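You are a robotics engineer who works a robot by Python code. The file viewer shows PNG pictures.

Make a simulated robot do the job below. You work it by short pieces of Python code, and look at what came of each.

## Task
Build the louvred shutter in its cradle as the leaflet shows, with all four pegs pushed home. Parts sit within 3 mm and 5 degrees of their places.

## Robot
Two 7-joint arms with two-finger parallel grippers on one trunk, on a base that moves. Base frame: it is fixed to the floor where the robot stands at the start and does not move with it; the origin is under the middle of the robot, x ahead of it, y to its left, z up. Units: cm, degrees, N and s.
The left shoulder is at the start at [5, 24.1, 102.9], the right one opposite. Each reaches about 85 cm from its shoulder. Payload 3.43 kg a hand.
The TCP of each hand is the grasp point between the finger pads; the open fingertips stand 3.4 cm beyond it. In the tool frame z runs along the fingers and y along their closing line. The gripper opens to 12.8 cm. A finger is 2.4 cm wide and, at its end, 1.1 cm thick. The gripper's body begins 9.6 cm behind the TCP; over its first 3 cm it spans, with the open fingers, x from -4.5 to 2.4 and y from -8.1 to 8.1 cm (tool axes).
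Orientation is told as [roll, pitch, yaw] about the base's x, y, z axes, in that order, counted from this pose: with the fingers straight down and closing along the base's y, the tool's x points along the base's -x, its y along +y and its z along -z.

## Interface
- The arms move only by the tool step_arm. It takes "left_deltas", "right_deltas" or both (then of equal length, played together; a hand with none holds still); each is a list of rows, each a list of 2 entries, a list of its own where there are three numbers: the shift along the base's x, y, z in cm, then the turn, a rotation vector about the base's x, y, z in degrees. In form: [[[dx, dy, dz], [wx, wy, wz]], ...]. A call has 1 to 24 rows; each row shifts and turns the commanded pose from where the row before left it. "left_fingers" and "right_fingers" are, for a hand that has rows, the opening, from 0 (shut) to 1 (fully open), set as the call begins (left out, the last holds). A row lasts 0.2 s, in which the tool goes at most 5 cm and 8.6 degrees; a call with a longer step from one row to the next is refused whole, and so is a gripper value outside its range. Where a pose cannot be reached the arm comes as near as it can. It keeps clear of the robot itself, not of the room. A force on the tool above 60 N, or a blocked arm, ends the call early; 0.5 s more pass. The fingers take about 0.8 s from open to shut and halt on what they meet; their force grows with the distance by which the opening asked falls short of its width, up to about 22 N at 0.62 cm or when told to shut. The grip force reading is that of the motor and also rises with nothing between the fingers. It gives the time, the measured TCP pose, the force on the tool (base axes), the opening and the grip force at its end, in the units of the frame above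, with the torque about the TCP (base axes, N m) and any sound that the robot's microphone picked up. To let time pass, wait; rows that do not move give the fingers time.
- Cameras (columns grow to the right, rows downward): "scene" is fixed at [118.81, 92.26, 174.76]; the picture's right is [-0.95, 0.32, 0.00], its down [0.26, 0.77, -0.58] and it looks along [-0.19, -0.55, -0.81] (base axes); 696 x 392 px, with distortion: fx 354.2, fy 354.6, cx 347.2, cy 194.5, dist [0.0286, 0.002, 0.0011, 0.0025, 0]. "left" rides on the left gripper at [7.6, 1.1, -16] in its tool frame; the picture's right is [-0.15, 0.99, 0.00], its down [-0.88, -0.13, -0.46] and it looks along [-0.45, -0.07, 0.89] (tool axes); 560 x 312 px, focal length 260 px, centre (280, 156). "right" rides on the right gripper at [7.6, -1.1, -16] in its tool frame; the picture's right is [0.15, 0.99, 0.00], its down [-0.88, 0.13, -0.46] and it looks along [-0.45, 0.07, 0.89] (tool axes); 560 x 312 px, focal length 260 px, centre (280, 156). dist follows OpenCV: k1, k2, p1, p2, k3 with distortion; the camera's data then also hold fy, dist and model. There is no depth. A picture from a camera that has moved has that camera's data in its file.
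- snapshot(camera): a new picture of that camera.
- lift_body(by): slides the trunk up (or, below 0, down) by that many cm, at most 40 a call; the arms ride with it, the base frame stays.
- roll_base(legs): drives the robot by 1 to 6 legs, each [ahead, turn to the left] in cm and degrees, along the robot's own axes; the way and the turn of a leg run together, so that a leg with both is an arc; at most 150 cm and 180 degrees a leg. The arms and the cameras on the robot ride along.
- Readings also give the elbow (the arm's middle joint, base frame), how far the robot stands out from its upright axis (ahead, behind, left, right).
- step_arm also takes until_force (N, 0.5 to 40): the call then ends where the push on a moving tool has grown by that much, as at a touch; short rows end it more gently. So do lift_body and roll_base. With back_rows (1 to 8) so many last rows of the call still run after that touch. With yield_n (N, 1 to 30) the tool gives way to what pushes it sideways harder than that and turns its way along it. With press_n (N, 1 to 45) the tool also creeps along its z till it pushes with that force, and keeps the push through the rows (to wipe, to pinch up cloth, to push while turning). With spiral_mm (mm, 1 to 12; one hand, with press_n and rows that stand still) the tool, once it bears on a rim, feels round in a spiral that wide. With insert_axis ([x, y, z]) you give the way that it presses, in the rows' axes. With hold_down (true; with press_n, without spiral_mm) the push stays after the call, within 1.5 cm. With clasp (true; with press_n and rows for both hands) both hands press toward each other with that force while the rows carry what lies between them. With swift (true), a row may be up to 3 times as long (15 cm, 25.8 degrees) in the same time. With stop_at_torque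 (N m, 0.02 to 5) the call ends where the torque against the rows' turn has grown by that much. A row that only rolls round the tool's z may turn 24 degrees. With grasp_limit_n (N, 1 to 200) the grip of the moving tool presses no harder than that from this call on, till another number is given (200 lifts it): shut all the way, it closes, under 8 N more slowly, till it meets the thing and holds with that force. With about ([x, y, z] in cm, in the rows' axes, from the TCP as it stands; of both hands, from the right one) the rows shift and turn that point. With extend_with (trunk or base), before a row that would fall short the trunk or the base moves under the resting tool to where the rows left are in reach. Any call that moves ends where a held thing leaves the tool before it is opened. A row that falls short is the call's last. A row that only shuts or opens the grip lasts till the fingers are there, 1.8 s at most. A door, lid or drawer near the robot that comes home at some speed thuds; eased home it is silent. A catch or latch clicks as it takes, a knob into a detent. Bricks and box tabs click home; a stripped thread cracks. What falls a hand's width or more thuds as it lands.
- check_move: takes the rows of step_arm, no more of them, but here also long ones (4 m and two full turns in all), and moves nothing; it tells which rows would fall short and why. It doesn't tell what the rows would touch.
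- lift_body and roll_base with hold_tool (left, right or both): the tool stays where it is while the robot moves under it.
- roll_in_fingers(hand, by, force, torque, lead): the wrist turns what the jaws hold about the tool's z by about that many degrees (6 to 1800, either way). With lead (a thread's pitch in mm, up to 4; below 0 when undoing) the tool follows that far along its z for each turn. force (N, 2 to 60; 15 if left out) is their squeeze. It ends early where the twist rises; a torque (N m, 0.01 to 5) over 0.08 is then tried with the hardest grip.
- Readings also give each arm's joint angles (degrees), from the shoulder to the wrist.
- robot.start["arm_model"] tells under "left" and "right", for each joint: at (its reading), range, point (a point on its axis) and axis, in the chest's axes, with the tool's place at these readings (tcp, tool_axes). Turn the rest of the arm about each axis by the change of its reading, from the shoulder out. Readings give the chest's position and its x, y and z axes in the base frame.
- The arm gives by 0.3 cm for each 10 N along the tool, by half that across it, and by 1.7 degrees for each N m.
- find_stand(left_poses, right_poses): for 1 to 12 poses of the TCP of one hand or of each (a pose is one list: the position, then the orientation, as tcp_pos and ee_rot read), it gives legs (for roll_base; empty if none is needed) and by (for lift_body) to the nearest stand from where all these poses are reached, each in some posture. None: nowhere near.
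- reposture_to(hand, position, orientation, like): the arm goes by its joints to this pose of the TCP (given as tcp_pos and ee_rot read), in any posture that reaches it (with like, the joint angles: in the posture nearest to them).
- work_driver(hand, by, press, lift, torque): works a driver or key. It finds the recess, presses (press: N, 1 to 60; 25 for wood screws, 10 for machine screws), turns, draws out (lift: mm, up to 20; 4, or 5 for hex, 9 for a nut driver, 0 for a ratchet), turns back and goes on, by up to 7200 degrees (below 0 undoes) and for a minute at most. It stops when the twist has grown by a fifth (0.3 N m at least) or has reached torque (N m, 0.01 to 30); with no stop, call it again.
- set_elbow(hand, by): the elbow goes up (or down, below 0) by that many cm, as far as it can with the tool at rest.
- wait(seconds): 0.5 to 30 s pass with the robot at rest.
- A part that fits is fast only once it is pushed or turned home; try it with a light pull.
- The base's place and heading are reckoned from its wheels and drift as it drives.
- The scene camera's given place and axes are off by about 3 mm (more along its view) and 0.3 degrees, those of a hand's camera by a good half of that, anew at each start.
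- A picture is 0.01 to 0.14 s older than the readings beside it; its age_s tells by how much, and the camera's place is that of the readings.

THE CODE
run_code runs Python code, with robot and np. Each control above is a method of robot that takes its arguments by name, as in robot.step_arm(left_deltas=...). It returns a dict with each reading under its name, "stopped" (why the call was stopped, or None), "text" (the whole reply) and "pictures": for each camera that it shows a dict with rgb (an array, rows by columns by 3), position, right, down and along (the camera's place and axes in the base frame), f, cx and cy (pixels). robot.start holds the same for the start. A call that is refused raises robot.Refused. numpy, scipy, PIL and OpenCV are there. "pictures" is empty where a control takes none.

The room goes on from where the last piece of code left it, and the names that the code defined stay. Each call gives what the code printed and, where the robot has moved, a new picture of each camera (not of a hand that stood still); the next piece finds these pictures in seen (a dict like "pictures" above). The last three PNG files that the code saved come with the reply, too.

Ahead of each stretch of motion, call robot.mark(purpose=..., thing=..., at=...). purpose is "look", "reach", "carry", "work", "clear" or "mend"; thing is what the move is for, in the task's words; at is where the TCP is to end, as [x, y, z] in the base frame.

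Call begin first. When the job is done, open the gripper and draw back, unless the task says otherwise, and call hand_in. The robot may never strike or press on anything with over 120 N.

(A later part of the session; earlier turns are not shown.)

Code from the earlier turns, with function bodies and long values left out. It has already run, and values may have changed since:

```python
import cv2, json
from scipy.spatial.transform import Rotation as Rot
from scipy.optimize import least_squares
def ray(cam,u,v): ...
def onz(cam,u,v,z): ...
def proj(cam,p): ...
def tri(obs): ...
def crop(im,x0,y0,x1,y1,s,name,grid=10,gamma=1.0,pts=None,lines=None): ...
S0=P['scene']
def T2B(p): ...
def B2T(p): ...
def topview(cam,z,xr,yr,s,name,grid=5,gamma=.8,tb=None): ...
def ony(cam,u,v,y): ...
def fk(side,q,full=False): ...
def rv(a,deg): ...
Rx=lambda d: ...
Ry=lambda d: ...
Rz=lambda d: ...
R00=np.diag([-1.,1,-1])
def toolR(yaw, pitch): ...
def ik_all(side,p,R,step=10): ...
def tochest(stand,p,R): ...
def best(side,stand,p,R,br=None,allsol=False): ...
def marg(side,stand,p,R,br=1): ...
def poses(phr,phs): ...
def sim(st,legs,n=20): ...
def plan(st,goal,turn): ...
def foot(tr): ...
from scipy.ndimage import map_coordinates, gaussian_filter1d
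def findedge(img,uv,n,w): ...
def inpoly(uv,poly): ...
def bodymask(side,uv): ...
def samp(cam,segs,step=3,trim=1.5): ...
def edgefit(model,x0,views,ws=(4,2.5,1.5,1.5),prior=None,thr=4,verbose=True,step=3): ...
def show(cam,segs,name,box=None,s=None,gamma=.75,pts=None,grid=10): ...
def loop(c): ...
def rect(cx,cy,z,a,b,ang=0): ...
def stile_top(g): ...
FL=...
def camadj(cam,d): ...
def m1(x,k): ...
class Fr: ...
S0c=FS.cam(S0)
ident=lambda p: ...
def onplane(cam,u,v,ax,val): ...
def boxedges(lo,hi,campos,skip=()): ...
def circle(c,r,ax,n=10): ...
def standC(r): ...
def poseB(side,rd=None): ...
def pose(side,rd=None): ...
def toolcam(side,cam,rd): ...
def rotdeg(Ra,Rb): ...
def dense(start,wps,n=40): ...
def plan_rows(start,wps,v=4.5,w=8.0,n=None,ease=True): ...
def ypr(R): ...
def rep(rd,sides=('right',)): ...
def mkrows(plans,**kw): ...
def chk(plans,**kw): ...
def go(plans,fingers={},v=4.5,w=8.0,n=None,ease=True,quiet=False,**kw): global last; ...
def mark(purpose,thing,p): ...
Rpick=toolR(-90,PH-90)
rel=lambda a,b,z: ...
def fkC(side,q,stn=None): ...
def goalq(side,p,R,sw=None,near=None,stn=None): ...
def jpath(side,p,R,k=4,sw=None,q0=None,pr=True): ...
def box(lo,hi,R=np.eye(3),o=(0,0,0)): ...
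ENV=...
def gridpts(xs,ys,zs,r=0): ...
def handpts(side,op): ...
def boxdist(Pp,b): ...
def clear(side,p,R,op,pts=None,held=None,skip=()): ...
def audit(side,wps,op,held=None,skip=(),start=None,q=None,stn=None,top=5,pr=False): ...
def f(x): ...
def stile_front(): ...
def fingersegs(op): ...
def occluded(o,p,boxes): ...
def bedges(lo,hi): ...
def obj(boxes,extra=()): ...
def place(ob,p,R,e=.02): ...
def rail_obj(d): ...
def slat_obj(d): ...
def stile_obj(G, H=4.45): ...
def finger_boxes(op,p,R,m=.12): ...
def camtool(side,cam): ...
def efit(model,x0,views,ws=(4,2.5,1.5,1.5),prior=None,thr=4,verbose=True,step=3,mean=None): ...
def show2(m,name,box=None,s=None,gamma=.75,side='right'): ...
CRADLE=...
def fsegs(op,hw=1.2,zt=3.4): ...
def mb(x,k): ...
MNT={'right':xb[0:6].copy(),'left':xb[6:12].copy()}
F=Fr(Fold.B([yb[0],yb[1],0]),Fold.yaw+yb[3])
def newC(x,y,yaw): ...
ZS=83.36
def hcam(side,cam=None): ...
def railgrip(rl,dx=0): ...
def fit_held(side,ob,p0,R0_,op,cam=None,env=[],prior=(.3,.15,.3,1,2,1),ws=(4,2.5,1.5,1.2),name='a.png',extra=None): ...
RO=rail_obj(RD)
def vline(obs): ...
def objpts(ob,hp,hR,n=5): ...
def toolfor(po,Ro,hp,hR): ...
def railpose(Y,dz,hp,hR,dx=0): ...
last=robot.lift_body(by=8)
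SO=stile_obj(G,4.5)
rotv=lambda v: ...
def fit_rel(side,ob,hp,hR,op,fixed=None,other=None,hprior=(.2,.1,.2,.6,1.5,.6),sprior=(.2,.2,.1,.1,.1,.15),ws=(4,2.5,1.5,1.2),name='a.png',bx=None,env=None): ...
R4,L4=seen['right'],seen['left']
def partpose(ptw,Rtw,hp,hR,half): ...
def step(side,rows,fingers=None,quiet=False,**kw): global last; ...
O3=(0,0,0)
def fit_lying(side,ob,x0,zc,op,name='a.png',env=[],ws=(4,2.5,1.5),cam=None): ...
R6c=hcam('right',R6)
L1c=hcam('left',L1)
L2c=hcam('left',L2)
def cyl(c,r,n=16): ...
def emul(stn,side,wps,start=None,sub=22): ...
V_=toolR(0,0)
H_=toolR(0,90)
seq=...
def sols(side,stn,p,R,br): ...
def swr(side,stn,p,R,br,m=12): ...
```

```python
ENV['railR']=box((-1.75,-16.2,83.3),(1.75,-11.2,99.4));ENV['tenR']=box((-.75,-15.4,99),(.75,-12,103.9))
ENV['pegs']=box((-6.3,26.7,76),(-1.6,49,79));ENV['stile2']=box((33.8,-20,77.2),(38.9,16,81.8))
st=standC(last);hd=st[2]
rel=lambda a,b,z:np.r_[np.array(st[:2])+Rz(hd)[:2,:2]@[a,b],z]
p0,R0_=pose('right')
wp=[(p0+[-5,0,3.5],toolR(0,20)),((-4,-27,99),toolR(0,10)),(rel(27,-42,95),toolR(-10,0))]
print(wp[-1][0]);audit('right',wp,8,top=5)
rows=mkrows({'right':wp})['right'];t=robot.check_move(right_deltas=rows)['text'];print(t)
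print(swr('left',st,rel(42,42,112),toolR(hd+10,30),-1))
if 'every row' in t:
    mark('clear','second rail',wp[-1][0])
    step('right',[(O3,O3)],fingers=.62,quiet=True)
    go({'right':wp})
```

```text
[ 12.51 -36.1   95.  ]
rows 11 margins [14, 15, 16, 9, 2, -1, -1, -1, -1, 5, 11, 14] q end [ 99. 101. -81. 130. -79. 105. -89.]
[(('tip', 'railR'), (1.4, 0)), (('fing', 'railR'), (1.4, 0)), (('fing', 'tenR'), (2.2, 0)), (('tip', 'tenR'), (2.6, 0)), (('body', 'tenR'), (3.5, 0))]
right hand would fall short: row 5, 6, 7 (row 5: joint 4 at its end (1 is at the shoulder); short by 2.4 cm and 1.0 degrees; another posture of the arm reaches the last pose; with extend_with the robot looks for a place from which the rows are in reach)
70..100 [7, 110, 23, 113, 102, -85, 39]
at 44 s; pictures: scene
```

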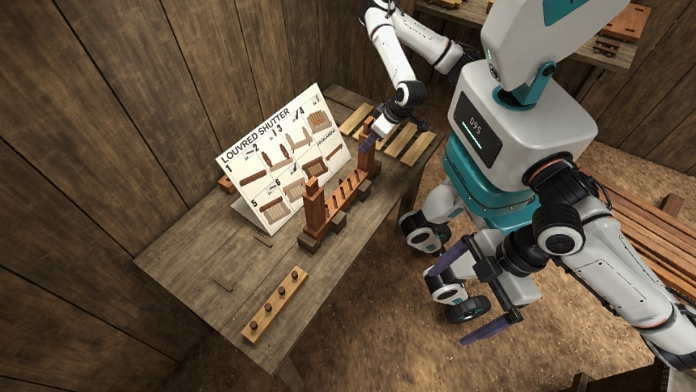

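```python
wp=[(p0+[1,0,4],toolR(0,20)),((6.5,-15,102),toolR(0,12)),((9.5,-26,99),toolR(-3,6)),(rel(27,-42,95),toolR(-10,0))]
audit('right',wp,9,top=5)
rows=mkrows({'right':wp})['right'];t=robot.check_move(right_deltas=rows)['text'];print(t)
```

```text
rows 9 margins [14, 16, 21, 24, 19, 17, 14, 13, 13, 14] q end [ 62. 105. -49. 130. -76.  96. -91.]
[(('tip', 'railR'), (1.8, 2)), (('fing', 'railR'), (1.9, 0)), (('tip', 'tenR'), (2.6, 2)), (('fing', 'tenR'), (2.6, 2)), (('body', 'tenR'), (3.5, 0))]
every row is in reach
at 44 s; pictures: scene
```

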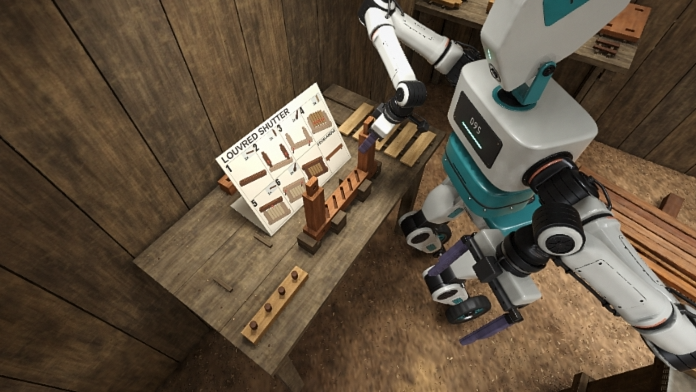

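```python
mark('clear','second rail',wp[-1][0])
step('right',[(O3,O3)],fingers=.7,quiet=True)
go({'right':wp},v=4)
def eul(RC):
    a=Rot.from_matrix(F.R@RC@R00.T).as_euler('ZYX',degrees=True);return [float(a[2]),float(a[1]),float(a[0])]
for s in sols('left',st,rel(42,42,112),toolR(hd+10,30),-1): print(s[0],s[1].round(0),fkC('left',s[1])[2][3].round(0))
print(last['left_joint angles'],pose('left')[0])
```

```text
right t 47.2 p [ 12.51 -36.07  94.94] ypr [-10.23  -0.4    0.3 ] F [ 0.82  0.76 -0.6 ] T [ 0.01  0.   -0.01] open 8.97 0.0 q [119, 101, -99, 130, -81, 109, -88] elb [  7. -64. 109.] chest z 110.76
  > right joints allow a turn about the tool's z of: [260.0, -80.0]
60 [  90.   77.  -45.  113.   86. -110.   41.] [-71.  14. 112.]
70 [ 131.   81.  -91.  113.   92. -102.   41.] [-73.  12. 115.]
70 [ -49.   99.   89.  113.   92. -102.   41.] [-73.  12. 115.]
80 [ -9. 103.  44. 113.  97. -93.  40.] [-74.  10. 119.]
90 [  7. 110.  23. 113. 102. -85.  39.] [-75.   7. 122.]
100 [ 14. 118.  12. 113. 108. -77.  37.] [-75.   5. 125.]
[126.1, 84.9, -86.9, 123.0, -81.3, 101.5, -140.9] [-42.91  22.65 107.96]
at 47 s; pictures: scene, right
```

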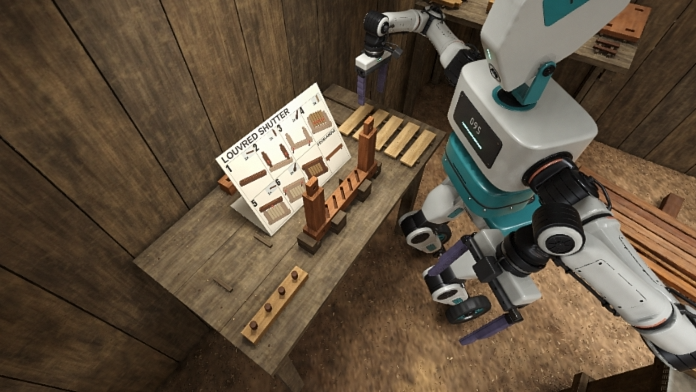

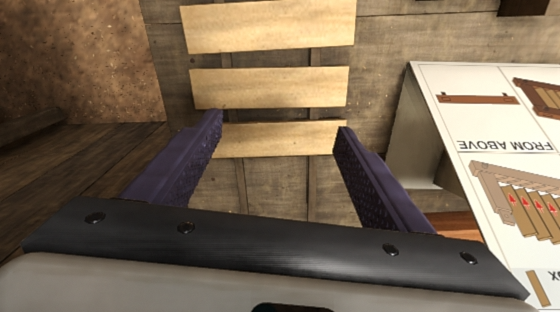

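```python
R9=seen['right']
pL=rel(42,42,112);RL=toolR(hd+10,30)
mark('reach','first peg',(-4.05,29.5,83.7))
try:
    last=robot.reposture_to(hand='left',position=F.B(pL).round(2).tolist(),orientation=np.round(eul(RL),2).tolist(),like=[125,81,-85,113,92,-102,41]);rep(last,('left',))
except robot.Refused as e: print('refused',e)
```

```text
left t 53.7 p [-43.19  28.47 111.91] ypr [61.07 30.   -0.1 ] F [0.96 0.28 0.1 ] T [-0.03 -0.02 -0.05] open 12.78 0.1 q [126, 80, -85, 113, 91, -103, 41] elb [-73.  12. 115.] chest z 110.65
at 54 s; pictures: scene, left
```

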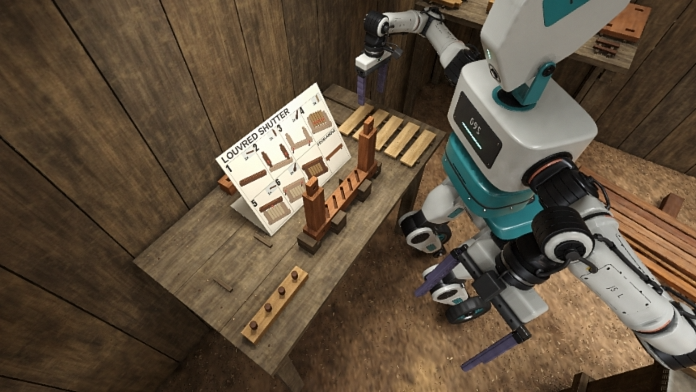

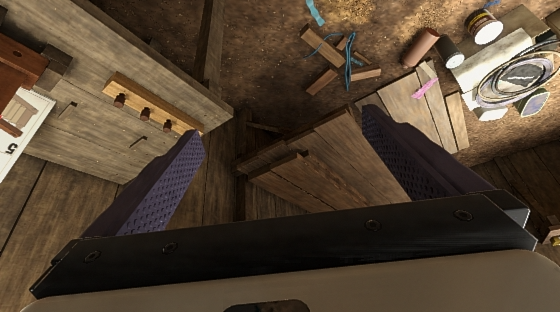

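```python
L9=seen['left'];L9c=hcam('left',L9)
for stn in [(-58,-5,0,111),(-60,-7,-10,111),(-61,-7,-20,111),(-60,-12,-15,111),(-57,-10,-10,111)]:
    print(stn,emul(stn,'left',seq))
topview(L9c,0,(-100,60),(30,220),5,'a.png',grid=20,tb=ident,gamma=.7);
st=standC(last)
def sweep(tr,rd=None,skip=()):
    rd=rd or last;s0=standC(rd);worst={}
    for s in('left','right'):
        p,R=tochest(s0,*pose(s,rd));pts=fk(s,rd[s+'_joint angles'],True)[2]
        for i,(x,y,h) in enumerate(tr):
            Rb=Rz(h);o=np.array([x,y,s0[3]])
            for k,d in clear(s,o+Rb@p,Rb@R,rd[s+'_opening'],o+pts@Rb.T,skip=skip).items():
                if d<worst.get((s,)+k,(99,))[0]: worst[(s,)+k]=(round(float(d),1),i)
    print(sorted(worst.items(),key=lambda kv:kv[1][0])[:5])
    out={}
    for k,(a,b) in {'kneeR':(23,-19),'kneeL':(23,19),'wheelRf':(6,-24),'wheelLf':(6,24),'hipR':(2,-21),'hipL':(2,21),'backL':(-28,15),'backR':(-28,-15)}.items():
        h=np.radians(tr[:,2]);X=tr[:,0]+a*np.cos(h)-b*np.sin(h);Y=tr[:,1]+a*np.sin(h)+b*np.cos(h)
        dl=np.hypot(np.maximum(np.abs(X+7)-2.7,0),np.maximum(np.abs(np.abs(Y)-46)-2.7,0)).min();out[k]=(round(dl,1),round(X.min()),round(X.max()),round(Y.min()),round(Y.max()))
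    print('leg clearance,Xmin,Xmax,Ymin,Ymax',{k:tuple(map(float,v)) for k,v in out.items()})
def solve2(st,goal,t1):
    f=lambda v:sim(st[:3],[(v[0],t1),(v[1],goal[2]-st[2]-t1)])[-1][:2]-np.array(goal[:2])
    v=least_squares(f,[0,0]).x;return [[round(float(v[0]),1),t1],[round(float(v[1]),1),round(float(goal[2]-st[2]-t1),1)]]
for t1 in(-110,-125,-140):
    lg=solve2(st,(-60,-7,-15),t1);print(lg);sweep(sim(st[:3],lg))
```

```text
(-58, -5, 0, 111) every row is in reach
(-60, -7, -10, 111) left hand would fall short: row 13, 14 (row 13: joint 4 at its end (1 is at the shoulder); short by 19.7 cm and 39.0 degrees; another posture of the arm reaches the last pose; with extend_with the robot looks for a place from which the rows are in reach)
(-61, -7, -20, 111) left hand would fall short: row 4, 5, 8, 9, 12, 13, 14, 15 (row 4: joint 4 at its end (1 is at the shoulder); short by 1.5 cm and 6.0 degrees; another posture of the arm reaches the last pose; with extend_with the robot looks for a place from which the rows are in reach)
(-60, -12, -15, 111) left hand would fall short: row 13, 14, 15 (row 13: joint 4 at its end (1 is at the shoulder); short by 19.9 cm and 39.0 degrees; another posture of the arm reaches the last pose; with extend_with the robot looks for a place from which the rows are in reach)
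(-57, -10, -10, 111) left hand would fall short: row 4, 5, 8, 12, 13, 14, 15 (row 4: joint 4 at its end (1 is at the shoulder); short by 1.1 cm and 4.0 degrees; another posture of the arm reaches the last pose; with extend_with the robot looks for a place from which the rows are in reach)
[[11.0, -110], [-41.4, 44.1]]
[(('left', 'upper', 'tenR'), (1.7, 22)), (('left', 'tip', 'wall'), (3.7, 19)), (('left', 'upper', 'tenL'), (4.2, 28)), (('left', 'fing', 'wall'), (4.4, 19)), (('left', 'tip', 'tenL'), (4.5, 7))]
leg clearance,Xmin,Xmax,Ymin,Ymax {'kneeR': (0.0, -43.0, -6.0, -61.0, -25.0), 'kneeL': (5.0, -37.0, 1.0, -41.0, 5.0), 'wheelRf': (5.5, -60.0, -15.0, -54.0, -32.0), 'wheelLf': (19.1, -52.0, -4.0, -24.0, 15.0), 'hipR': (10.0, -64.0, -20.0, -50.0, -28.0), 'hipL': (21.0, -53.0, -9.0, -22.0, 13.0), 'backL': (46.5, -83.0, -29.0, -43.0, 15.0), 'backR': (36.0, -91.0, -43.0, -62.0, -11.0)}
[[1.9, -125], [-35.7, 59.1]]
[(('left', 'upper', 'tenR'), (2.6, 17)), (('left', 'tip', 'tenL'), (4.6, 6)), (('left', 'upper', 'tenL'), (4.7, 30)), (('left', 'fore', 'tenL'), (5.1, 30)), (('left', 'tip', 'leaflet'), (6.8, 14))]
leg clearance,Xmin,Xmax,Ymin,Ymax {'kneeR': (0.2, -48.0, -7.0, -60.0, -25.0), 'kneeL': (0.0, -37.0, -6.0, -48.0, 5.0), 'wheelRf': (5.5, -60.0, -15.0, -55.0, -32.0), 'wheelLf': (13.2, -52.0, -11.0, -30.0, 15.0), 'hipR': (10.0, -63.0, -20.0, -51.0, -28.0), 'hipL': (17.0, -53.0, -15.0, -27.0, 13.0), 'backL': (45.6, -83.0, -29.0, -43.0, 17.0), 'backR': (36.0, -91.0, -43.0, -62.0, -6.0)}
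[[-8.3, -140], [-29.4, 74.1]]
[(('left', 'upper', 'tenR'), (3.4, 25)), (('left', 'tip', 'tenL'), (4.9, 6)), (('left', 'fore', 'tenL'), (5.1, 31)), (('left', 'upper', 'tenL'), (5.1, 31)), (('left', 'tip', 'tenR'), (5.9, 34))]
leg clearance,Xmin,Xmax,Ymin,Ymax {'kneeR': (1.8, -62.0, -8.0, -61.0, -25.0), 'kneeL': (5.8, -37.0, -12.0, -51.0, 5.0), 'wheelRf': (5.5, -67.0, -15.0, -57.0, -32.0), 'wheelLf': (13.1, -52.0, -18.0, -34.0, 15.0), 'hipR': (10.0, -64.0, -20.0, -53.0, -28.0), 'hipL': (18.0, -53.0, -22.0, -30.0, 13.0), 'backL': (44.5, -83.0, -29.0, -43.0, 18.0), 'backR': (36.0, -91.0, -43.0, -62.0, 0.0)}
at 54 s; pictures: scene, a.png
```

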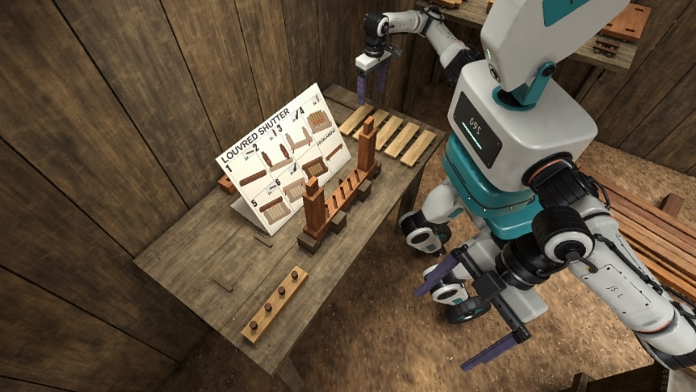

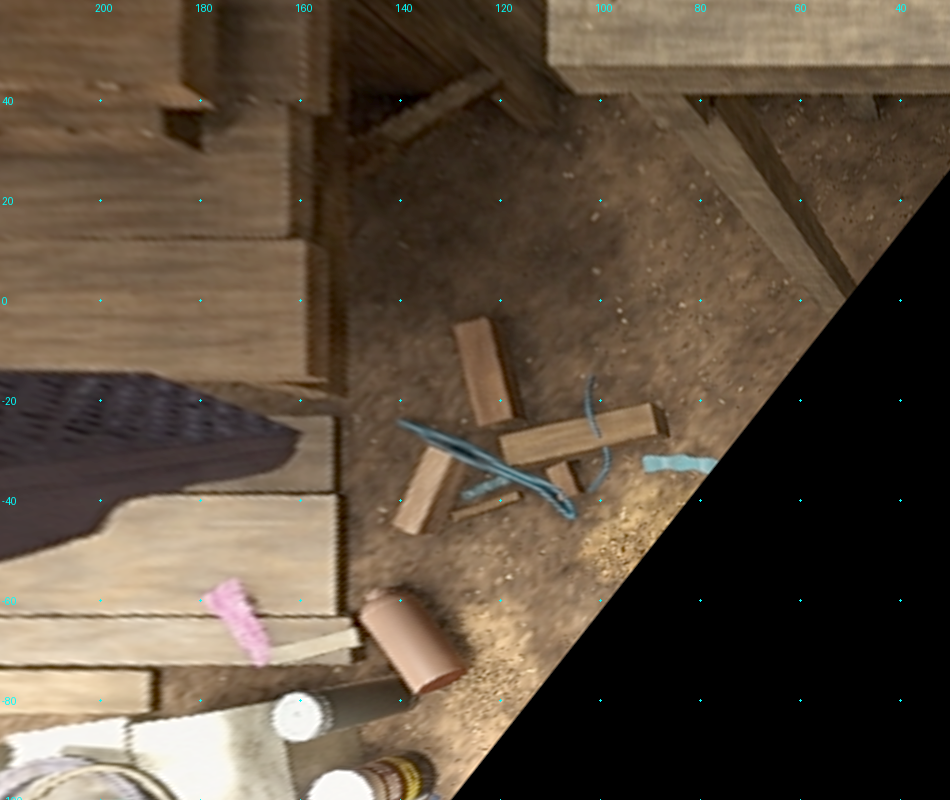

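```python
for stn in [(-60,-4,0,111),(-60,-2,0,111),(-59,-4,5,111),(-58,-3,0,111),(-60,-6,0,111)]:
    print(stn,emul(stn,'left',seq)[:150])
def solve3(st,goal,l1,t2):
    f=lambda v:sim(st[:3],[l1,(v[0],t2),(v[1],goal[2]-st[2]-l1[1]-t2)])[-1][:2]-np.array(goal[:2])
    v=least_squares(f,[0,0]).x;return [list(l1),[round(float(v[0]),1),t2],[round(float(v[1]),1),round(float(goal[2]-st[2]-l1[1]-t2),1)]]
for l1,t2 in[((-10,-50),-70),((-12,-60),-60),((-11,-60),-70),((-9,-40),-75)]:
    lg=solve3(st,(-59,-4,1),l1,t2);print(lg);sweep(sim(st[:3],lg))
```

```text
(-60, -4, 0, 111) every row is in reach
(-60, -2, 0, 111) every row is in reach
(-59, -4, 5, 111) every row is in reach
(-58, -3, 0, 111) every row is in reach
(-60, -6, 0, 111) every row is in reach
[[-10, -50], [-17150.2, -70], [17124.2, 70.1]]
[(('left', 'tip', 'tenL'), (6.1, 20)), (('left', 'tip', 'railL'), (9.5, 20)), (('left', 'fing', 'tenL'), (9.8, 20)), (('right', 'fing', 'leaflet'), (10.7, 0)), (('right', 'body', 'leaflet'), (10.7, 0))]
leg clearance,Xmin,Xmax,Ymin,Ymax {'kneeR': (3.3, -13387.0, -8.0, -54.0, 8973.0), 'kneeL': (30.8, -13352.0, -23.0, -16.0, 8987.0), 'wheelRf': (5.5, -13398.0, -15.0, -59.0, 8987.0), 'wheelLf': (44.6, -13353.0, -40.0, -11.0, 9005.0), 'hipR': (10.0, -13397.0, -20.0, -56.0, 8992.0), 'hipL': (45.3, -13357.0, -44.0, -16.0, 9007.0), 'backL': (56.8, -13374.0, -66.0, -43.0, 9033.0), 'backR': (36.0, -13402.0, -43.0, -62.0, 9022.0)}
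[[-12, -60], [-228.2, -60], [203.1, 70.1]]
[(('left', 'tip', 'tenL'), (4.8, 18)), (('left', 'tip', 'tenR'), (6.4, 20)), (('left', 'fing', 'tenL'), (8.1, 19)), (('left', 'fing', 'tenR'), (8.6, 20)), (('left', 'tip', 'railL'), (9.0, 18))]
leg clearance,Xmin,Xmax,Ymin,Ymax {'kneeR': (3.3, -226.0, -8.0, -57.0, 75.0), 'kneeL': (26.7, -191.0, -22.0, -20.0, 88.0), 'wheelRf': (5.5, -237.0, -15.0, -59.0, 89.0), 'wheelLf': (42.3, -192.0, -38.0, -12.0, 106.0), 'hipR': (10.0, -236.0, -20.0, -56.0, 93.0), 'hipL': (43.8, -197.0, -43.0, -16.0, 108.0), 'backL': (56.8, -213.0, -66.0, -43.0, 134.0), 'backR': (36.0, -241.0, -43.0, -62.0, 124.0)}
[[-11, -60], [-193.4, -70], [165.6, 80.1]]
[(('left', 'tip', 'tenL'), (4.6, 18)), (('left', 'tip', 'tenR'), (6.8, 20)), (('left', 'fing', 'tenL'), (7.9, 19)), (('left', 'fing', 'tenR'), (8.7, 20)), (('left', 'tip', 'railL'), (9.0, 18))]
leg clearance,Xmin,Xmax,Ymin,Ymax {'kneeR': (3.1, -192.0, -8.0, -57.0, 66.0), 'kneeL': (26.6, -154.0, -21.0, -19.0, 73.0), 'wheelRf': (5.5, -200.0, -15.0, -59.0, 82.0), 'wheelLf': (41.9, -153.0, -37.0, -12.0, 91.0), 'hipR': (10.0, -198.0, -20.0, -56.0, 86.0), 'hipL': (43.4, -156.0, -42.0, -16.0, 94.0), 'backL': (56.8, -168.0, -66.0, -43.0, 122.0), 'backR': (36.0, -197.0, -43.0, -62.0, 117.0)}
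[[-9, -40], [238.8, -75], [-263.8, 65.1]]
[(('right', 'upper', 'wall'), (-15.2, 50)), (('left', 'upper', 'wall'), (-14.6, 53)), (('left', 'fore', 'wall'), (-14.5, 26)), (('left', 'wrist', 'wall'), (-14.3, 25)), (('right', 'wrist', 'wall'), (-14.2, 52))]
leg clearance,Xmin,Xmax,Ymin,Ymax {'kneeR': (0.6, -36.0, 147.0, -164.0, -23.0), 'kneeL': (31.6, -37.0, 181.0, -147.0, 15.0), 'wheelRf': (5.5, -53.0, 135.0, -151.0, -28.0), 'wheelLf': (27.1, -53.0, 178.0, -130.0, 20.0), 'hipR': (4.2, -57.0, 136.0, -146.0, -25.0), 'hipL': (29.8, -57.0, 174.0, -127.0, 17.0), 'backL': (28.4, -87.0, 155.0, -103.0, 13.0), 'backR': (0.3, -87.0, 128.0, -116.0, -17.0)}
at 54 s; pictures: scene
```

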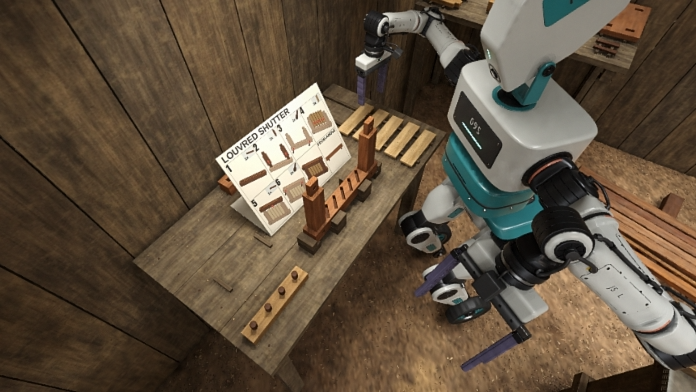

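```python
from scipy.optimize import minimize
def legclear(tr):
    m=99
    for a,b in[(23,-19),(23,19),(23,-6),(23,6),(23,0),(6,-24),(6,24),(-16,-24),(-16,24)]:
        h=np.radians(tr[3:,2]);X=tr[3:,0]+a*np.cos(h)-b*np.sin(h);Y=tr[3:,1]+a*np.sin(h)+b*np.cos(h)
        m=min(m,np.hypot(np.maximum(np.abs(X+7)-2.7,0),np.maximum(np.abs(np.abs(Y)-46)-2.7,0)).min())
    return m
def edgeclear(tr):
    m=99
    for a,b in[(2,-21),(2,21),(11,-14),(11,14),(-12,21),(-12,-21)]:
        h=np.radians(tr[:,2]);X=tr[:,0]+a*np.cos(h)-b*np.sin(h);Y=tr[:,1]+a*np.sin(h)+b*np.cos(h)
        m=min(m,np.hypot(np.maximum(-13.3-X,0),np.maximum(np.abs(Y)-52.2,0)).min())
    return m
def route(st,goal,init,cl=5,ec=4):
    L=lambda v:[(v[2*i],v[2*i+1]) for i in range(len(v)//2)]
    cost=lambda v:np.sqrt(v[0::2]**2+1).sum()+.35*np.sqrt(v[1::2]**2+1).sum()
    s=minimize(cost,np.ravel(init).astype(float),method='SLSQP',constraints=[{'type':'eq','fun':lambda v:sim(st[:3],L(v))[-1]-np.array(goal[:3])},{'type':'ineq','fun':lambda v:legclear(sim(st[:3],L(v)))-cl},{'type':'ineq','fun':lambda v:edgeclear(sim(st[:3],L(v)))-ec}],options={'maxiter':200})
    lg=[[round(float(a),1),round(float(t),1)] for a,t in L(s.x)];tr=sim(st[:3],lg);print(lg,tr[-1],round(legclear(tr),1),round(edgeclear(tr),1));return lg
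for init in([(-12,-110),(-30,0),(0,60)],[(-8,-40),(0,-70),(-32,0),(0,60)]):
    lg=route(st,(-59,-4,1),init,cl=4.5);sweep(sim(st[:3],lg))
```

```text
[[-34.6, -143.5], [-19.2, 0.0], [2.9, 93.6]] [-59.01  -3.99   0.97] 4.5 6.1
[(('left', 'tip', 'tenL'), (4.5, 53)), (('left', 'tip', 'tenR'), (4.5, 9)), (('left', 'fore', 'tenR'), (6.3, 41)), (('left', 'upper', 'tenR'), (6.3, 41)), (('left', 'fore', 'tenL'), (6.7, 46))]
leg clearance,Xmin,Xmax,Ymin,Ymax {'kneeR': (4.5, -82.0, -8.0, -62.0, -23.0), 'kneeL': (20.2, -44.0, -24.0, -45.0, 15.0), 'wheelRf': (5.5, -86.0, -15.0, -60.0, -7.0), 'wheelLf': (32.0, -53.0, -36.0, -28.0, 20.0), 'hipR': (10.0, -83.0, -20.0, -57.0, -3.0), 'hipL': (36.5, -57.0, -40.0, -24.0, 17.0), 'backL': (39.3, -87.0, -45.0, -43.0, 29.0), 'backR': (36.0, -92.0, -43.0, -62.0, 27.0)}
[[-7.6, -22.2], [-0.2, -92.0], [-35.0, 0.0], [-0.3, 64.3]] [-59.09  -4.03   0.97] 4.5 6.1
[(('left', 'upper', 'tenR'), (4.1, 38)), (('left', 'tip', 'tenL'), (4.5, 27)), (('left', 'tip', 'tenR'), (4.9, 65)), (('left', 'fore', 'tenR'), (6.0, 47)), (('left', 'fore', 'tenL'), (6.1, 60))]
leg clearance,Xmin,Xmax,Ymin,Ymax {'kneeR': (4.5, -66.0, -8.0, -65.0, -23.0), 'kneeL': (4.6, -37.0, -13.0, -47.0, 15.0), 'wheelRf': (5.5, -78.0, -15.0, -60.0, -20.0), 'wheelLf': (16.2, -53.0, -19.0, -30.0, 20.0), 'hipR': (10.0, -77.0, -20.0, -57.0, -15.0), 'hipL': (20.7, -57.0, -23.0, -28.0, 17.0), 'backL': (50.2, -87.0, -42.0, -43.0, 28.0), 'backR': (36.0, -91.0, -43.0, -63.0, 14.0)}
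at 54 s; pictures: none, as the robot has not moved
```

```python
f=lambda v:sim(st[:3],[(-10,-25),(0,v[0]),(v[1],0)])[-1][:2]-[-59,-4]
v=least_squares(f,[-92,-35]).x;lg=[[-10,-25],[0,round(v[0],1)],[round(v[1],1),0],[0,round(float(1-(st[2]-25+v[0])),1)]];lg=[[float(a),float(b)] for a,b in lg];print(lg);sweep(sim(st[:3],lg))
mark('reach','first peg',(-4.05,29.5,83.7))
last=robot.roll_base(legs=lg);rep(last,('left','right'));print(standC(last))
```

```text
[[-10.0, -25.0], [0.0, -92.7], [-35.7, 0.0], [0.0, 67.8]]
[(('left', 'upper', 'tenR'), (4.2, 37)), (('left', 'tip', 'tenL'), (4.7, 26)), (('left', 'tip', 'tenR'), (5.0, 66)), (('left', 'fore', 'tenR'), (5.4, 49)), (('left', 'fore', 'tenL'), (6.1, 61))]
leg clearance,Xmin,Xmax,Ymin,Ymax {'kneeR': (4.9, -67.0, -8.0, -67.0, -23.0), 'kneeL': (6.1, -37.0, -15.0, -51.0, 15.0), 'wheelRf': (5.5, -79.0, -15.0, -62.0, -19.0), 'wheelLf': (15.0, -53.0, -21.0, -33.0, 20.0), 'hipR': (10.0, -78.0, -20.0, -58.0, -14.0), 'hipL': (19.9, -57.0, -25.0, -30.0, 17.0), 'backL': (48.9, -87.0, -42.0, -43.0, 28.0), 'backR': (36.0, -91.0, -43.0, -63.0, 16.0)}
left t 64.2 p [-15.8   38.47 111.98] ypr [10.07 30.   -0.1 ] F [-1.  -0.  -0.4] T [-0.    0.03 -0.01] open 12.78 0.1 q [125, 80, -84, 113, 91, -103, 41] elb [-47.  51. 115.] chest z 110.5
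right t 64.2 p [-31.02 -45.62  94.88] ypr [-61.23  -0.2    0.1 ] F [0.42 0.06 0.2 ] T [-0.02  0.    0.05] open 8.97 0.1 q [122, 101, -101, 130, -81, 109, -88] elb [-56. -59. 108.] chest z 110.5
(np.float64(-57.99627047975072), np.float64(-3.562489712639227), np.float64(-0.12982109667213848), 110.5)
at 64 s; pictures: scene, right, left
```

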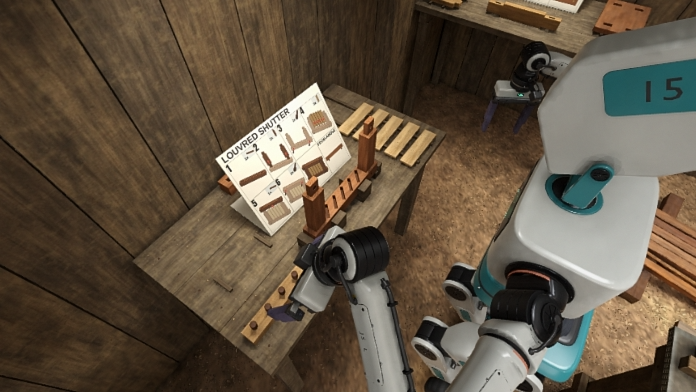

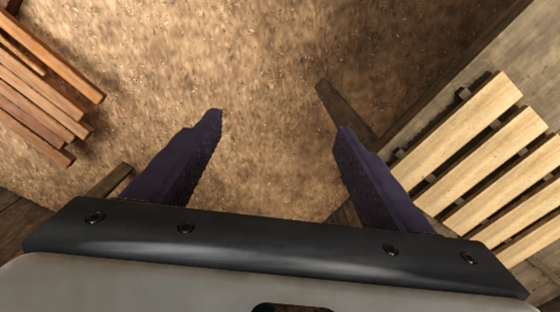

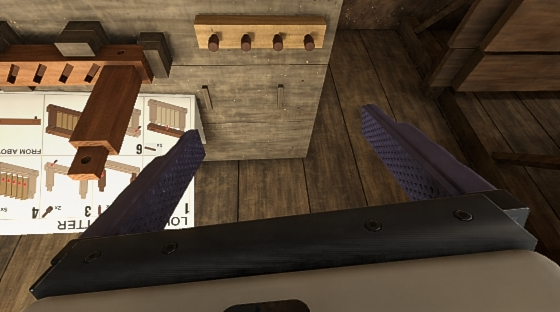

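```python
RAILL=(RO,np.array([0,13.7,ZS+8]),Rz(90));RAILR=(RO,np.array([0,-13.7,ZS+8]),Rz(90));STILE=(SO,np.array([0,0,ZS]),np.eye(3))
def workmodel(sides,fixed,env=None):
    env=CRADLE if env is None else env;cams=[F.cam(seen[s]) for s in sides]
    def m(x,k):
        s=sides[k];pt,Rt=camtool(s,cams[k]);S=[];B=[];Rw=rotv([x[4],x[5],x[3]]);piv=np.array([0,0,ZS])
        for o,p,R in fixed:
            a,b=place(o,piv+Rw@(p-piv)+x[:3],Rw@R);S.append(a);B+=b
        return camadj(cams[k],MNT[s]),np.concatenate(S),B+[(piv+Rw@(c-piv)+x[:3],Rw@R,h) for c,R,h in env]+finger_boxes(last[s+'_opening'],pt,Rt)
    return m
def coarse(m,k,side,rng=3,yaws=np.arange(-3,3.1,.75)):
    cam,segs,bx=m(np.zeros(6),k);P_=np.concatenate([a+(b-a)*np.linspace(.1,.9,max(2,int(np.linalg.norm(b-a)*1.5)))[:,None] for a,b in segs]);P_=P_[~occluded(cam['position'],P_,bx)&((P_-cam['position'])@cam['along']>3)]
    uv=proj(cam,P_);P_=P_[(uv[:,0]>5)&(uv[:,0]<555)&(uv[:,1]>5)&~bodymask(side,uv)]
    g=cv2.GaussianBlur(cam['rgb'].astype(np.float32),(0,0),1.);g=np.sqrt((cv2.Sobel(g,-1,1,0)**2+cv2.Sobel(g,-1,0,1)**2).sum(-1));g=cv2.GaussianBlur(np.minimum(g,150),(0,0),1.)
    bst=(-1,)
    for a in yaws:
        Q=P_@Rz(a).T
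        for dx in np.arange(-rng,rng+.1,.25):
            for dy in np.arange(-rng,rng+.1,.25):
                uv=proj(cam,Q+[dx,dy,0]);sc=map_coordinates(g,[uv[:,1],uv[:,0]],order=1).mean()
                if sc>bst[0]:bst=(sc,dx,dy,a)
    print('coarse',bst);return np.array([bst[1],bst[2],0,bst[3],0,0])
def register(sides,fixed,x0=None,apply=True,env=None):
    global F
    m=workmodel(sides,fixed,env)
    x0=coarse(m,0,sides[0]) if x0 is None else np.array(x0,float)
    x=efit(m,x0,[dict(side=s) for s in sides],prior=[3,3,.1,3,.08,.08],ws=(3,2,1.5,1.2),step=2);print('reg',x,efit.sd)
    for k,s in enumerate(sides): show2(m(x,k),'ab'[k]+'.png',side=s)
    if apply: F=Fr(F.B([x[0],x[1],0]),F.yaw+x[3])
    return x
x=register(['left'],[STILE,RAILL,RAILR])
L10=seen['left'];R10=seen['right'];L10c=hcam('left',L10);R10c=hcam('right',R10);print(standC(last))
show(L10c,sum([cyl([-4.05,y,81.9],.83) for y in(29.5,35,40.5,46)],[]),'c.png')
```

```text
coarse (np.float32(116.10998), np.float64(0.75), np.float64(0.25), np.float64(-0.75))
n,medres [(525, 0.17)]
reg [ 0.71  0.41  0.02 -0.06 -0.01  0.07] [0.02 0.03 0.03 0.06 0.04 0.06]
(np.float64(-58.7058339466078), np.float64(-4.028275132416514), np.float64(-0.07388097886644829), 110.5)
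at 64 s; pictures: a.png, c.png
```

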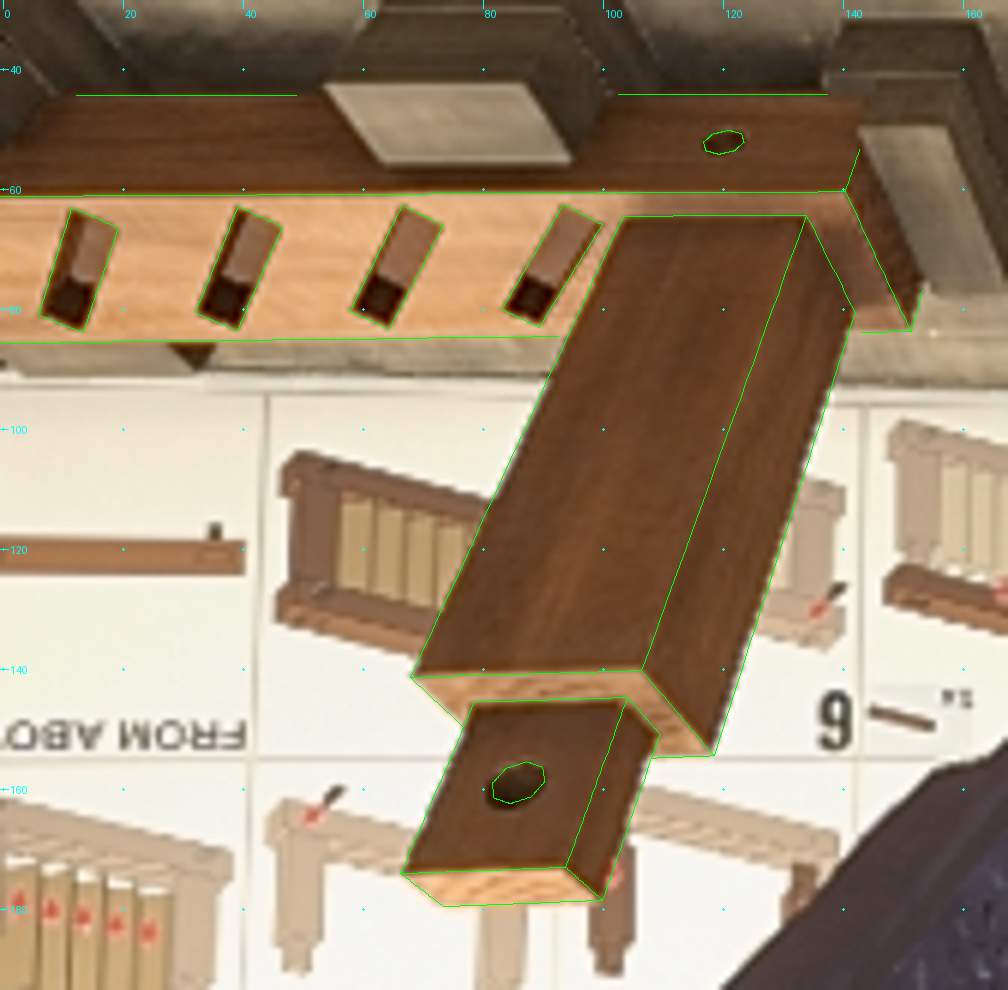

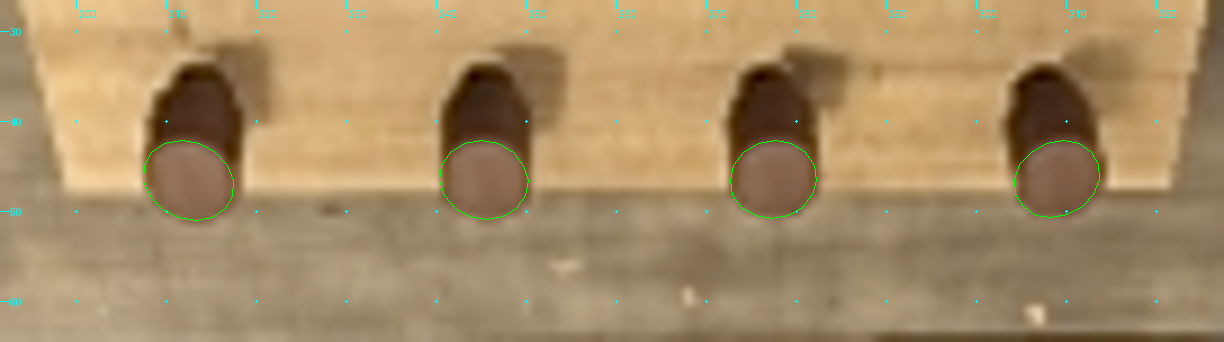

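```python
BR={'left':-1,'right':1}
_best=best
def best(side,stand,p,R,br=None,allsol=False): return _best(side,stand,p,R,BR[side],allsol)
PEG=[np.array([-4.0,y,81.9]) for y in(29.53,35.03,40.52,46.03)]
pg=PEG[0]+[0,0,3.4-1.55]
wp=[(pg+[-1,1,9],toolR(0,3)),(pg+[0,0,3],V_),(pg,V_)]
audit('left',wp,4)
rows=mkrows({'left':wp},v=4)['left'];t=robot.check_move(left_deltas=rows)['text'];print(t)
if 'every row' in t:
    go({'left':wp},{'left':.3},v=4)
    seen['left']=robot.snapshot(camera='left')['pictures']['left']
    c=hcam('left');show(c,cyl(PEG[0],.83)+cyl(PEG[0]-[0,0,1.8],.83)+cyl(PEG[1],.83),'a.png',box=[220,70,370,170])
```

```text
rows 9 margins [30, 28, 22, 25, 27, 30, 30, 31, 33, 34] q end [  95.   47. -104.   76.   96.  -81.   28.]
[(('tip', 'pegs'), (1.3, 9)), (('tip', 'table'), (4.3, 9)), (('fing', 'pegs'), (5.2, 9)), (('body', 'railL'), (5.2, 8)), (('fing', 'endL'), (6.1, 9))]
every row is in reach
left t 66.7 p [-3.96 29.45 83.64] ypr [ 0.13 -0.    0.1 ] F [-0.1 -0.3 -0.4] T [-0.03 -0.02 -0.01] open 3.87 0.1 q [91, 47, -99, 76, 93, -83, 28] elb [-31.  42. 111.] chest z 110.68
  > left joints allow a turn about the tool's z of: [200.0, -140.0]
at 67 s; pictures: scene, left, a.png
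```

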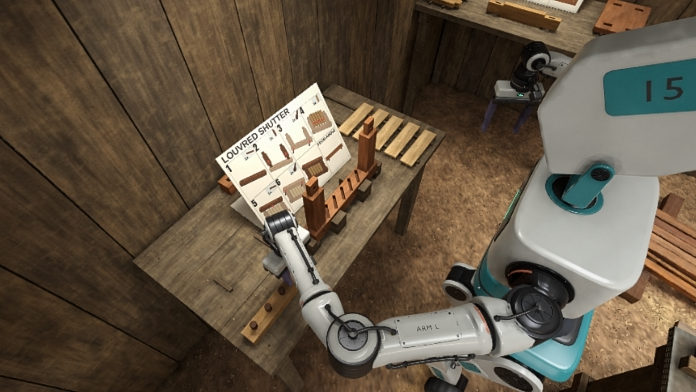

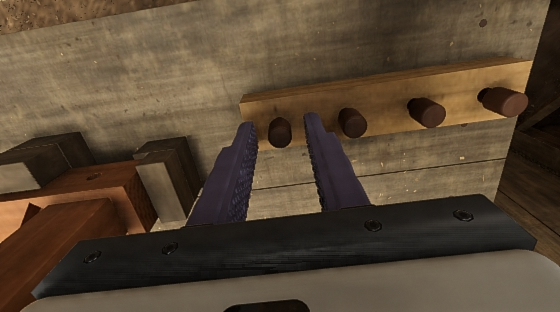

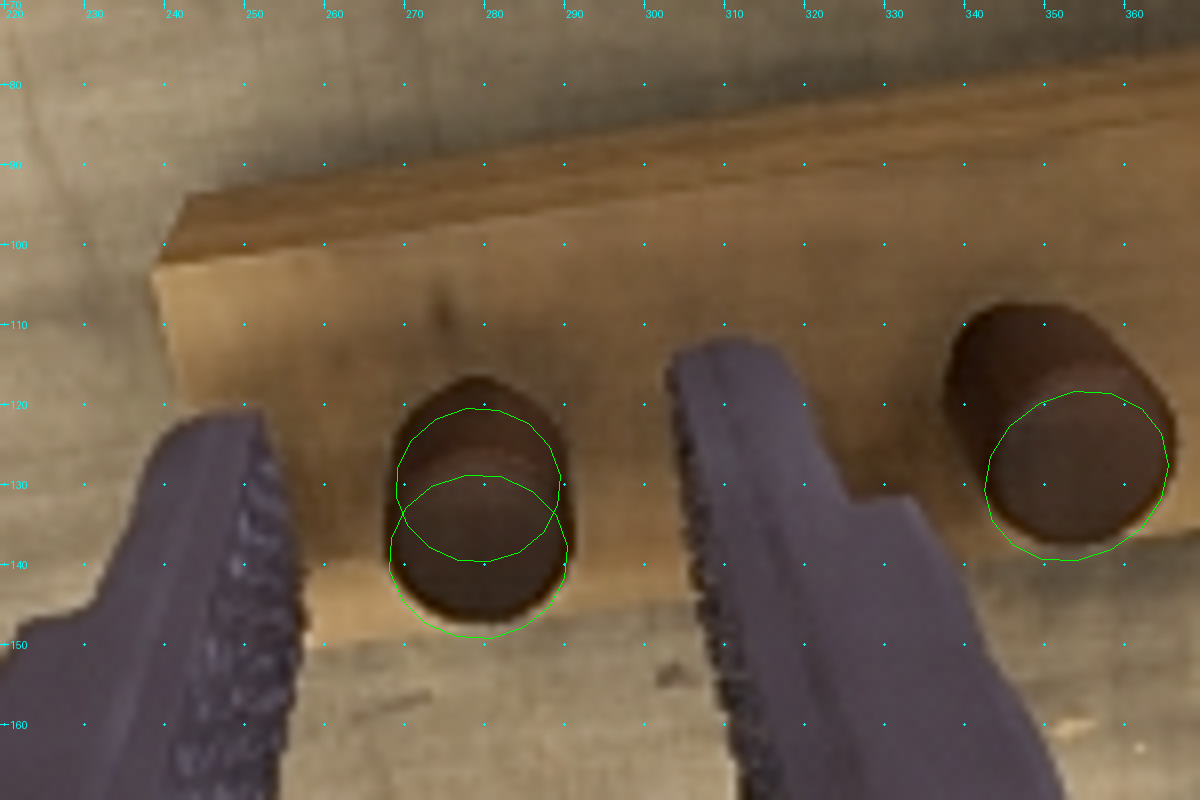

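```python
def cylsegs(a,b,r,campos,n=12,ends=(True,True)):
    """outline of a cylinder from a to b as seen from campos (fixed number of segments)"""
    a=np.array(a,float);b=np.array(b,float);ax=(b-a)/np.linalg.norm(b-a);u=campos-a;u=u-ax*(u@ax);d=np.linalg.norm(u);u/=d;v=np.cross(ax,u)
    t0=np.arccos(min(r/d,1));pt=lambda c,t,k=1:c+k*r*(np.cos(t)*u+np.sin(t)*v)
    S=[(pt(a,s*t0),pt(b,s*t0)) for s in(-1,1)]
    for c,sg,on in((a,-1,ends[0]),(b,1,ends[1])):
        if not on: continue
        full=(campos-c)@ax*sg>0;ts=np.linspace(-np.pi,np.pi,n+1) if full else np.linspace(-t0,t0,n//2+1);k=2/(1+np.cos((ts[1]-ts[0])/2))
        S+=[(pt(c,ts[i],k),pt(c,ts[i+1],k)) for i in range(len(ts)-1)]
    return S
L11=seen['left'];L11c=hcam('left',L11)
VP=[L11c,L10c,R6c,L1c,L2c];VPs=['left','left','right','left','left']
def mp(x,k):
    c=camadj(VP[k],np.r_[x[11+3*k:14+3*k],0,0,0]);S=[]
    for i in range(4):
        t=np.array([x[2*i],x[2*i+1],x[8]]);S+=cylsegs(t,t-[0,0,x[10]],x[9],c['position'],n=8)
    return c,np.array(S),(finger_boxes(3.87,*camtool('left',F.cam(L11))) if k==0 else [])
x0=np.r_[np.ravel([[-4.1,p[1]] for p in PEG]),81.8,.87,1.9,np.zeros(15)]
xp=efit(mp,x0,[dict(side=s,mask=(FL if k>2 else [])) for k,s in enumerate(VPs)],prior=[1]*11+[.06]*15,ws=(3,2,1.5),step=2,thr=3);print(xp)
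show2(mp(xp,0),'a.png',side='left');show2(mp(xp,2),'b.png')
print(camtool('left',F.cam(L11))[0])
```

```text
n,medres [(180, 0.27), (72, 0.14), (102, 0.12), (28, 0.13), (36, 0.14)]
[-4.09 29.54 -4.11 35.05 -4.11 40.54 -4.12 46.05 82.02  0.87  2.46 -0.01  0.1   0.03 -0.01 -0.   -0.   -0.02 -0.11 -0.03  0.04  0.03 -0.    0.02
  0.02  0.  ]
[-4.   29.56 83.58]
at 67 s; pictures: a.png, b.png
```

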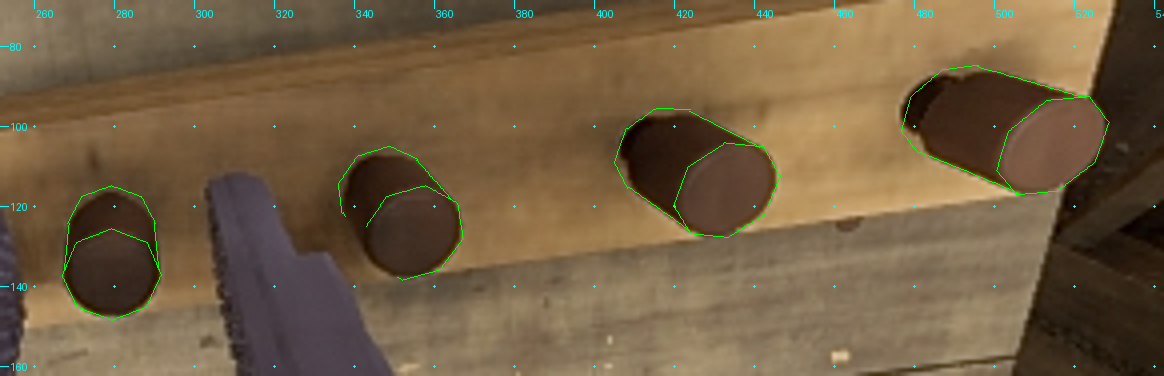

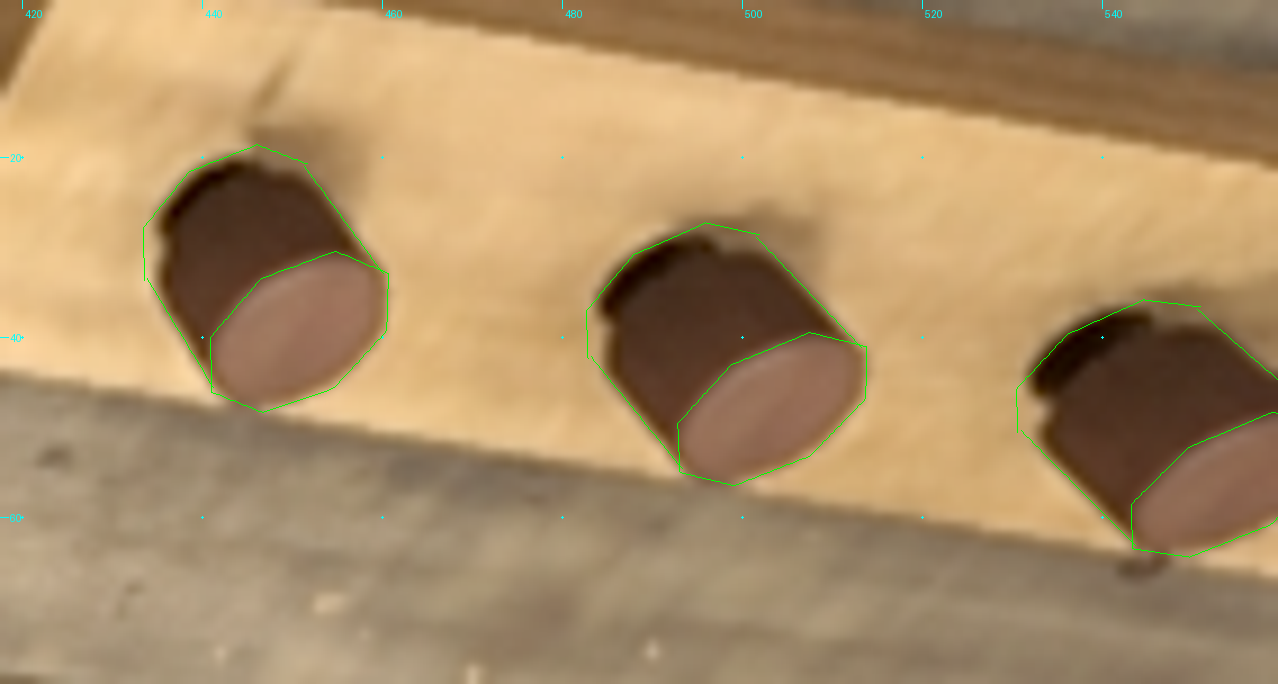

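```python
PEG=[np.array([-4.11,y,82.0]) for y in(29.54,35.04,40.54,46.04)]
step('left',[(O3,O3)],fingers=0)
p0,R0_=pose('left')
pegpts=np.array([[0,0,z,.5] for z in(4,5.5,7.2)])
ZH=ZS-2.25
wp=[(p0+[0,0,4.2],V_),((-9,25,88),toolR(0,30)),((-12.5,17,84),toolR(0,72)),((-11.3,13.7,ZH),H_)]
audit('left',wp,1.7,held=pegpts,skip=('pegs',))
rows=mkrows({'left':wp},v=3.5)['left'];t=robot.check_move(left_deltas=rows)['text'];print(t)
if 'every row' in t:
    mark('carry','first peg',(-6.2,13.7,ZH))
    go({'left':wp},v=3.5)
```

```text
left t 67.5 p [-3.95 29.47 83.67] ypr [0.13 0.1  0.1 ] F [-0.8  0.1  0.7] T [-0.01 -0.02  0.03] open 1.67 22.3 q [91, 48, -99, 76, 93, -83, 28] elb [-31.  42. 111.] chest z 110.68
  > left joints allow a turn about the tool's z of: [200.0, -140.0]
rows 14 margins [34, 33, 36, 38, 34, 24, 16, 10, 6, 5, 6, 10, 17, 24, 28] q end [  61.   40. -124.  116.  -46.  -97.  121.]
[(('held', 'table'), (-0.0, 0)), (('held', 'stile'), (1.1, 14)), (('held', 'endL'), (2.2, 11)), (('held', 'railL'), (2.7, 14)), (('held', 'blkL'), (3.2, 14))]
every row is in reach
left t 70.7 p [-11.36  13.8   81.23] ypr [-32.07  89.8   32.  ] F [-0.34 -0.62 -0.5 ] T [0.03 0.02 0.02] open 1.67 21.9 q [55, 43, -117, 117, -50, -93, 116] elb [-34.  40.  96.] chest z 110.6
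  > left joints allow a turn about the tool's z of: [310.0, -60.0]
at 71 s; pictures: scene, left
```

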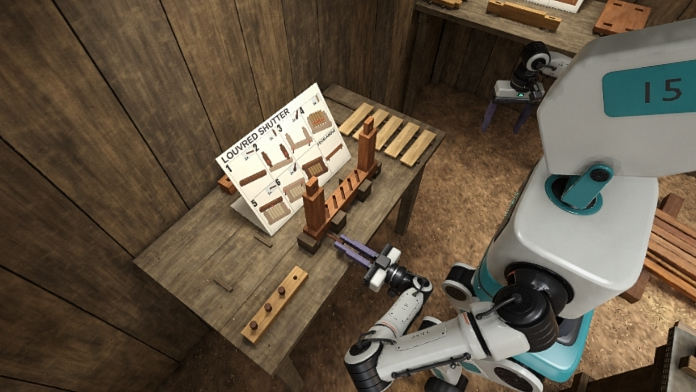

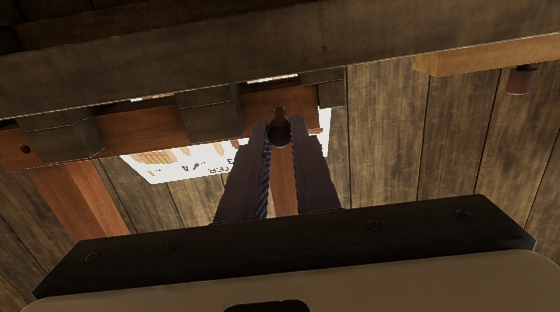

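```python
L12=seen['left']
def avg(side,n=6):
    pics=[robot.snapshot(camera=side)['pictures'][side] for i in range(n)];c=dict(pics[0]);c['rgb']=np.mean([p['rgb'] for p in pics],0).astype(np.float32);seen[side]=c;return c
L12=avg('left');L12c=hcam('left')
crop(L12['rgb'],240,70,330,160,12,'a.png',gamma=.45)
m=workmodel(['left'],[STILE,RAILL,RAILR],CRADLE+[ENV['table']]);show2(m(np.zeros(6),0),'b.png',side='left',gamma=.5)
```

```text
at 71 s; pictures: a.png, b.png
```

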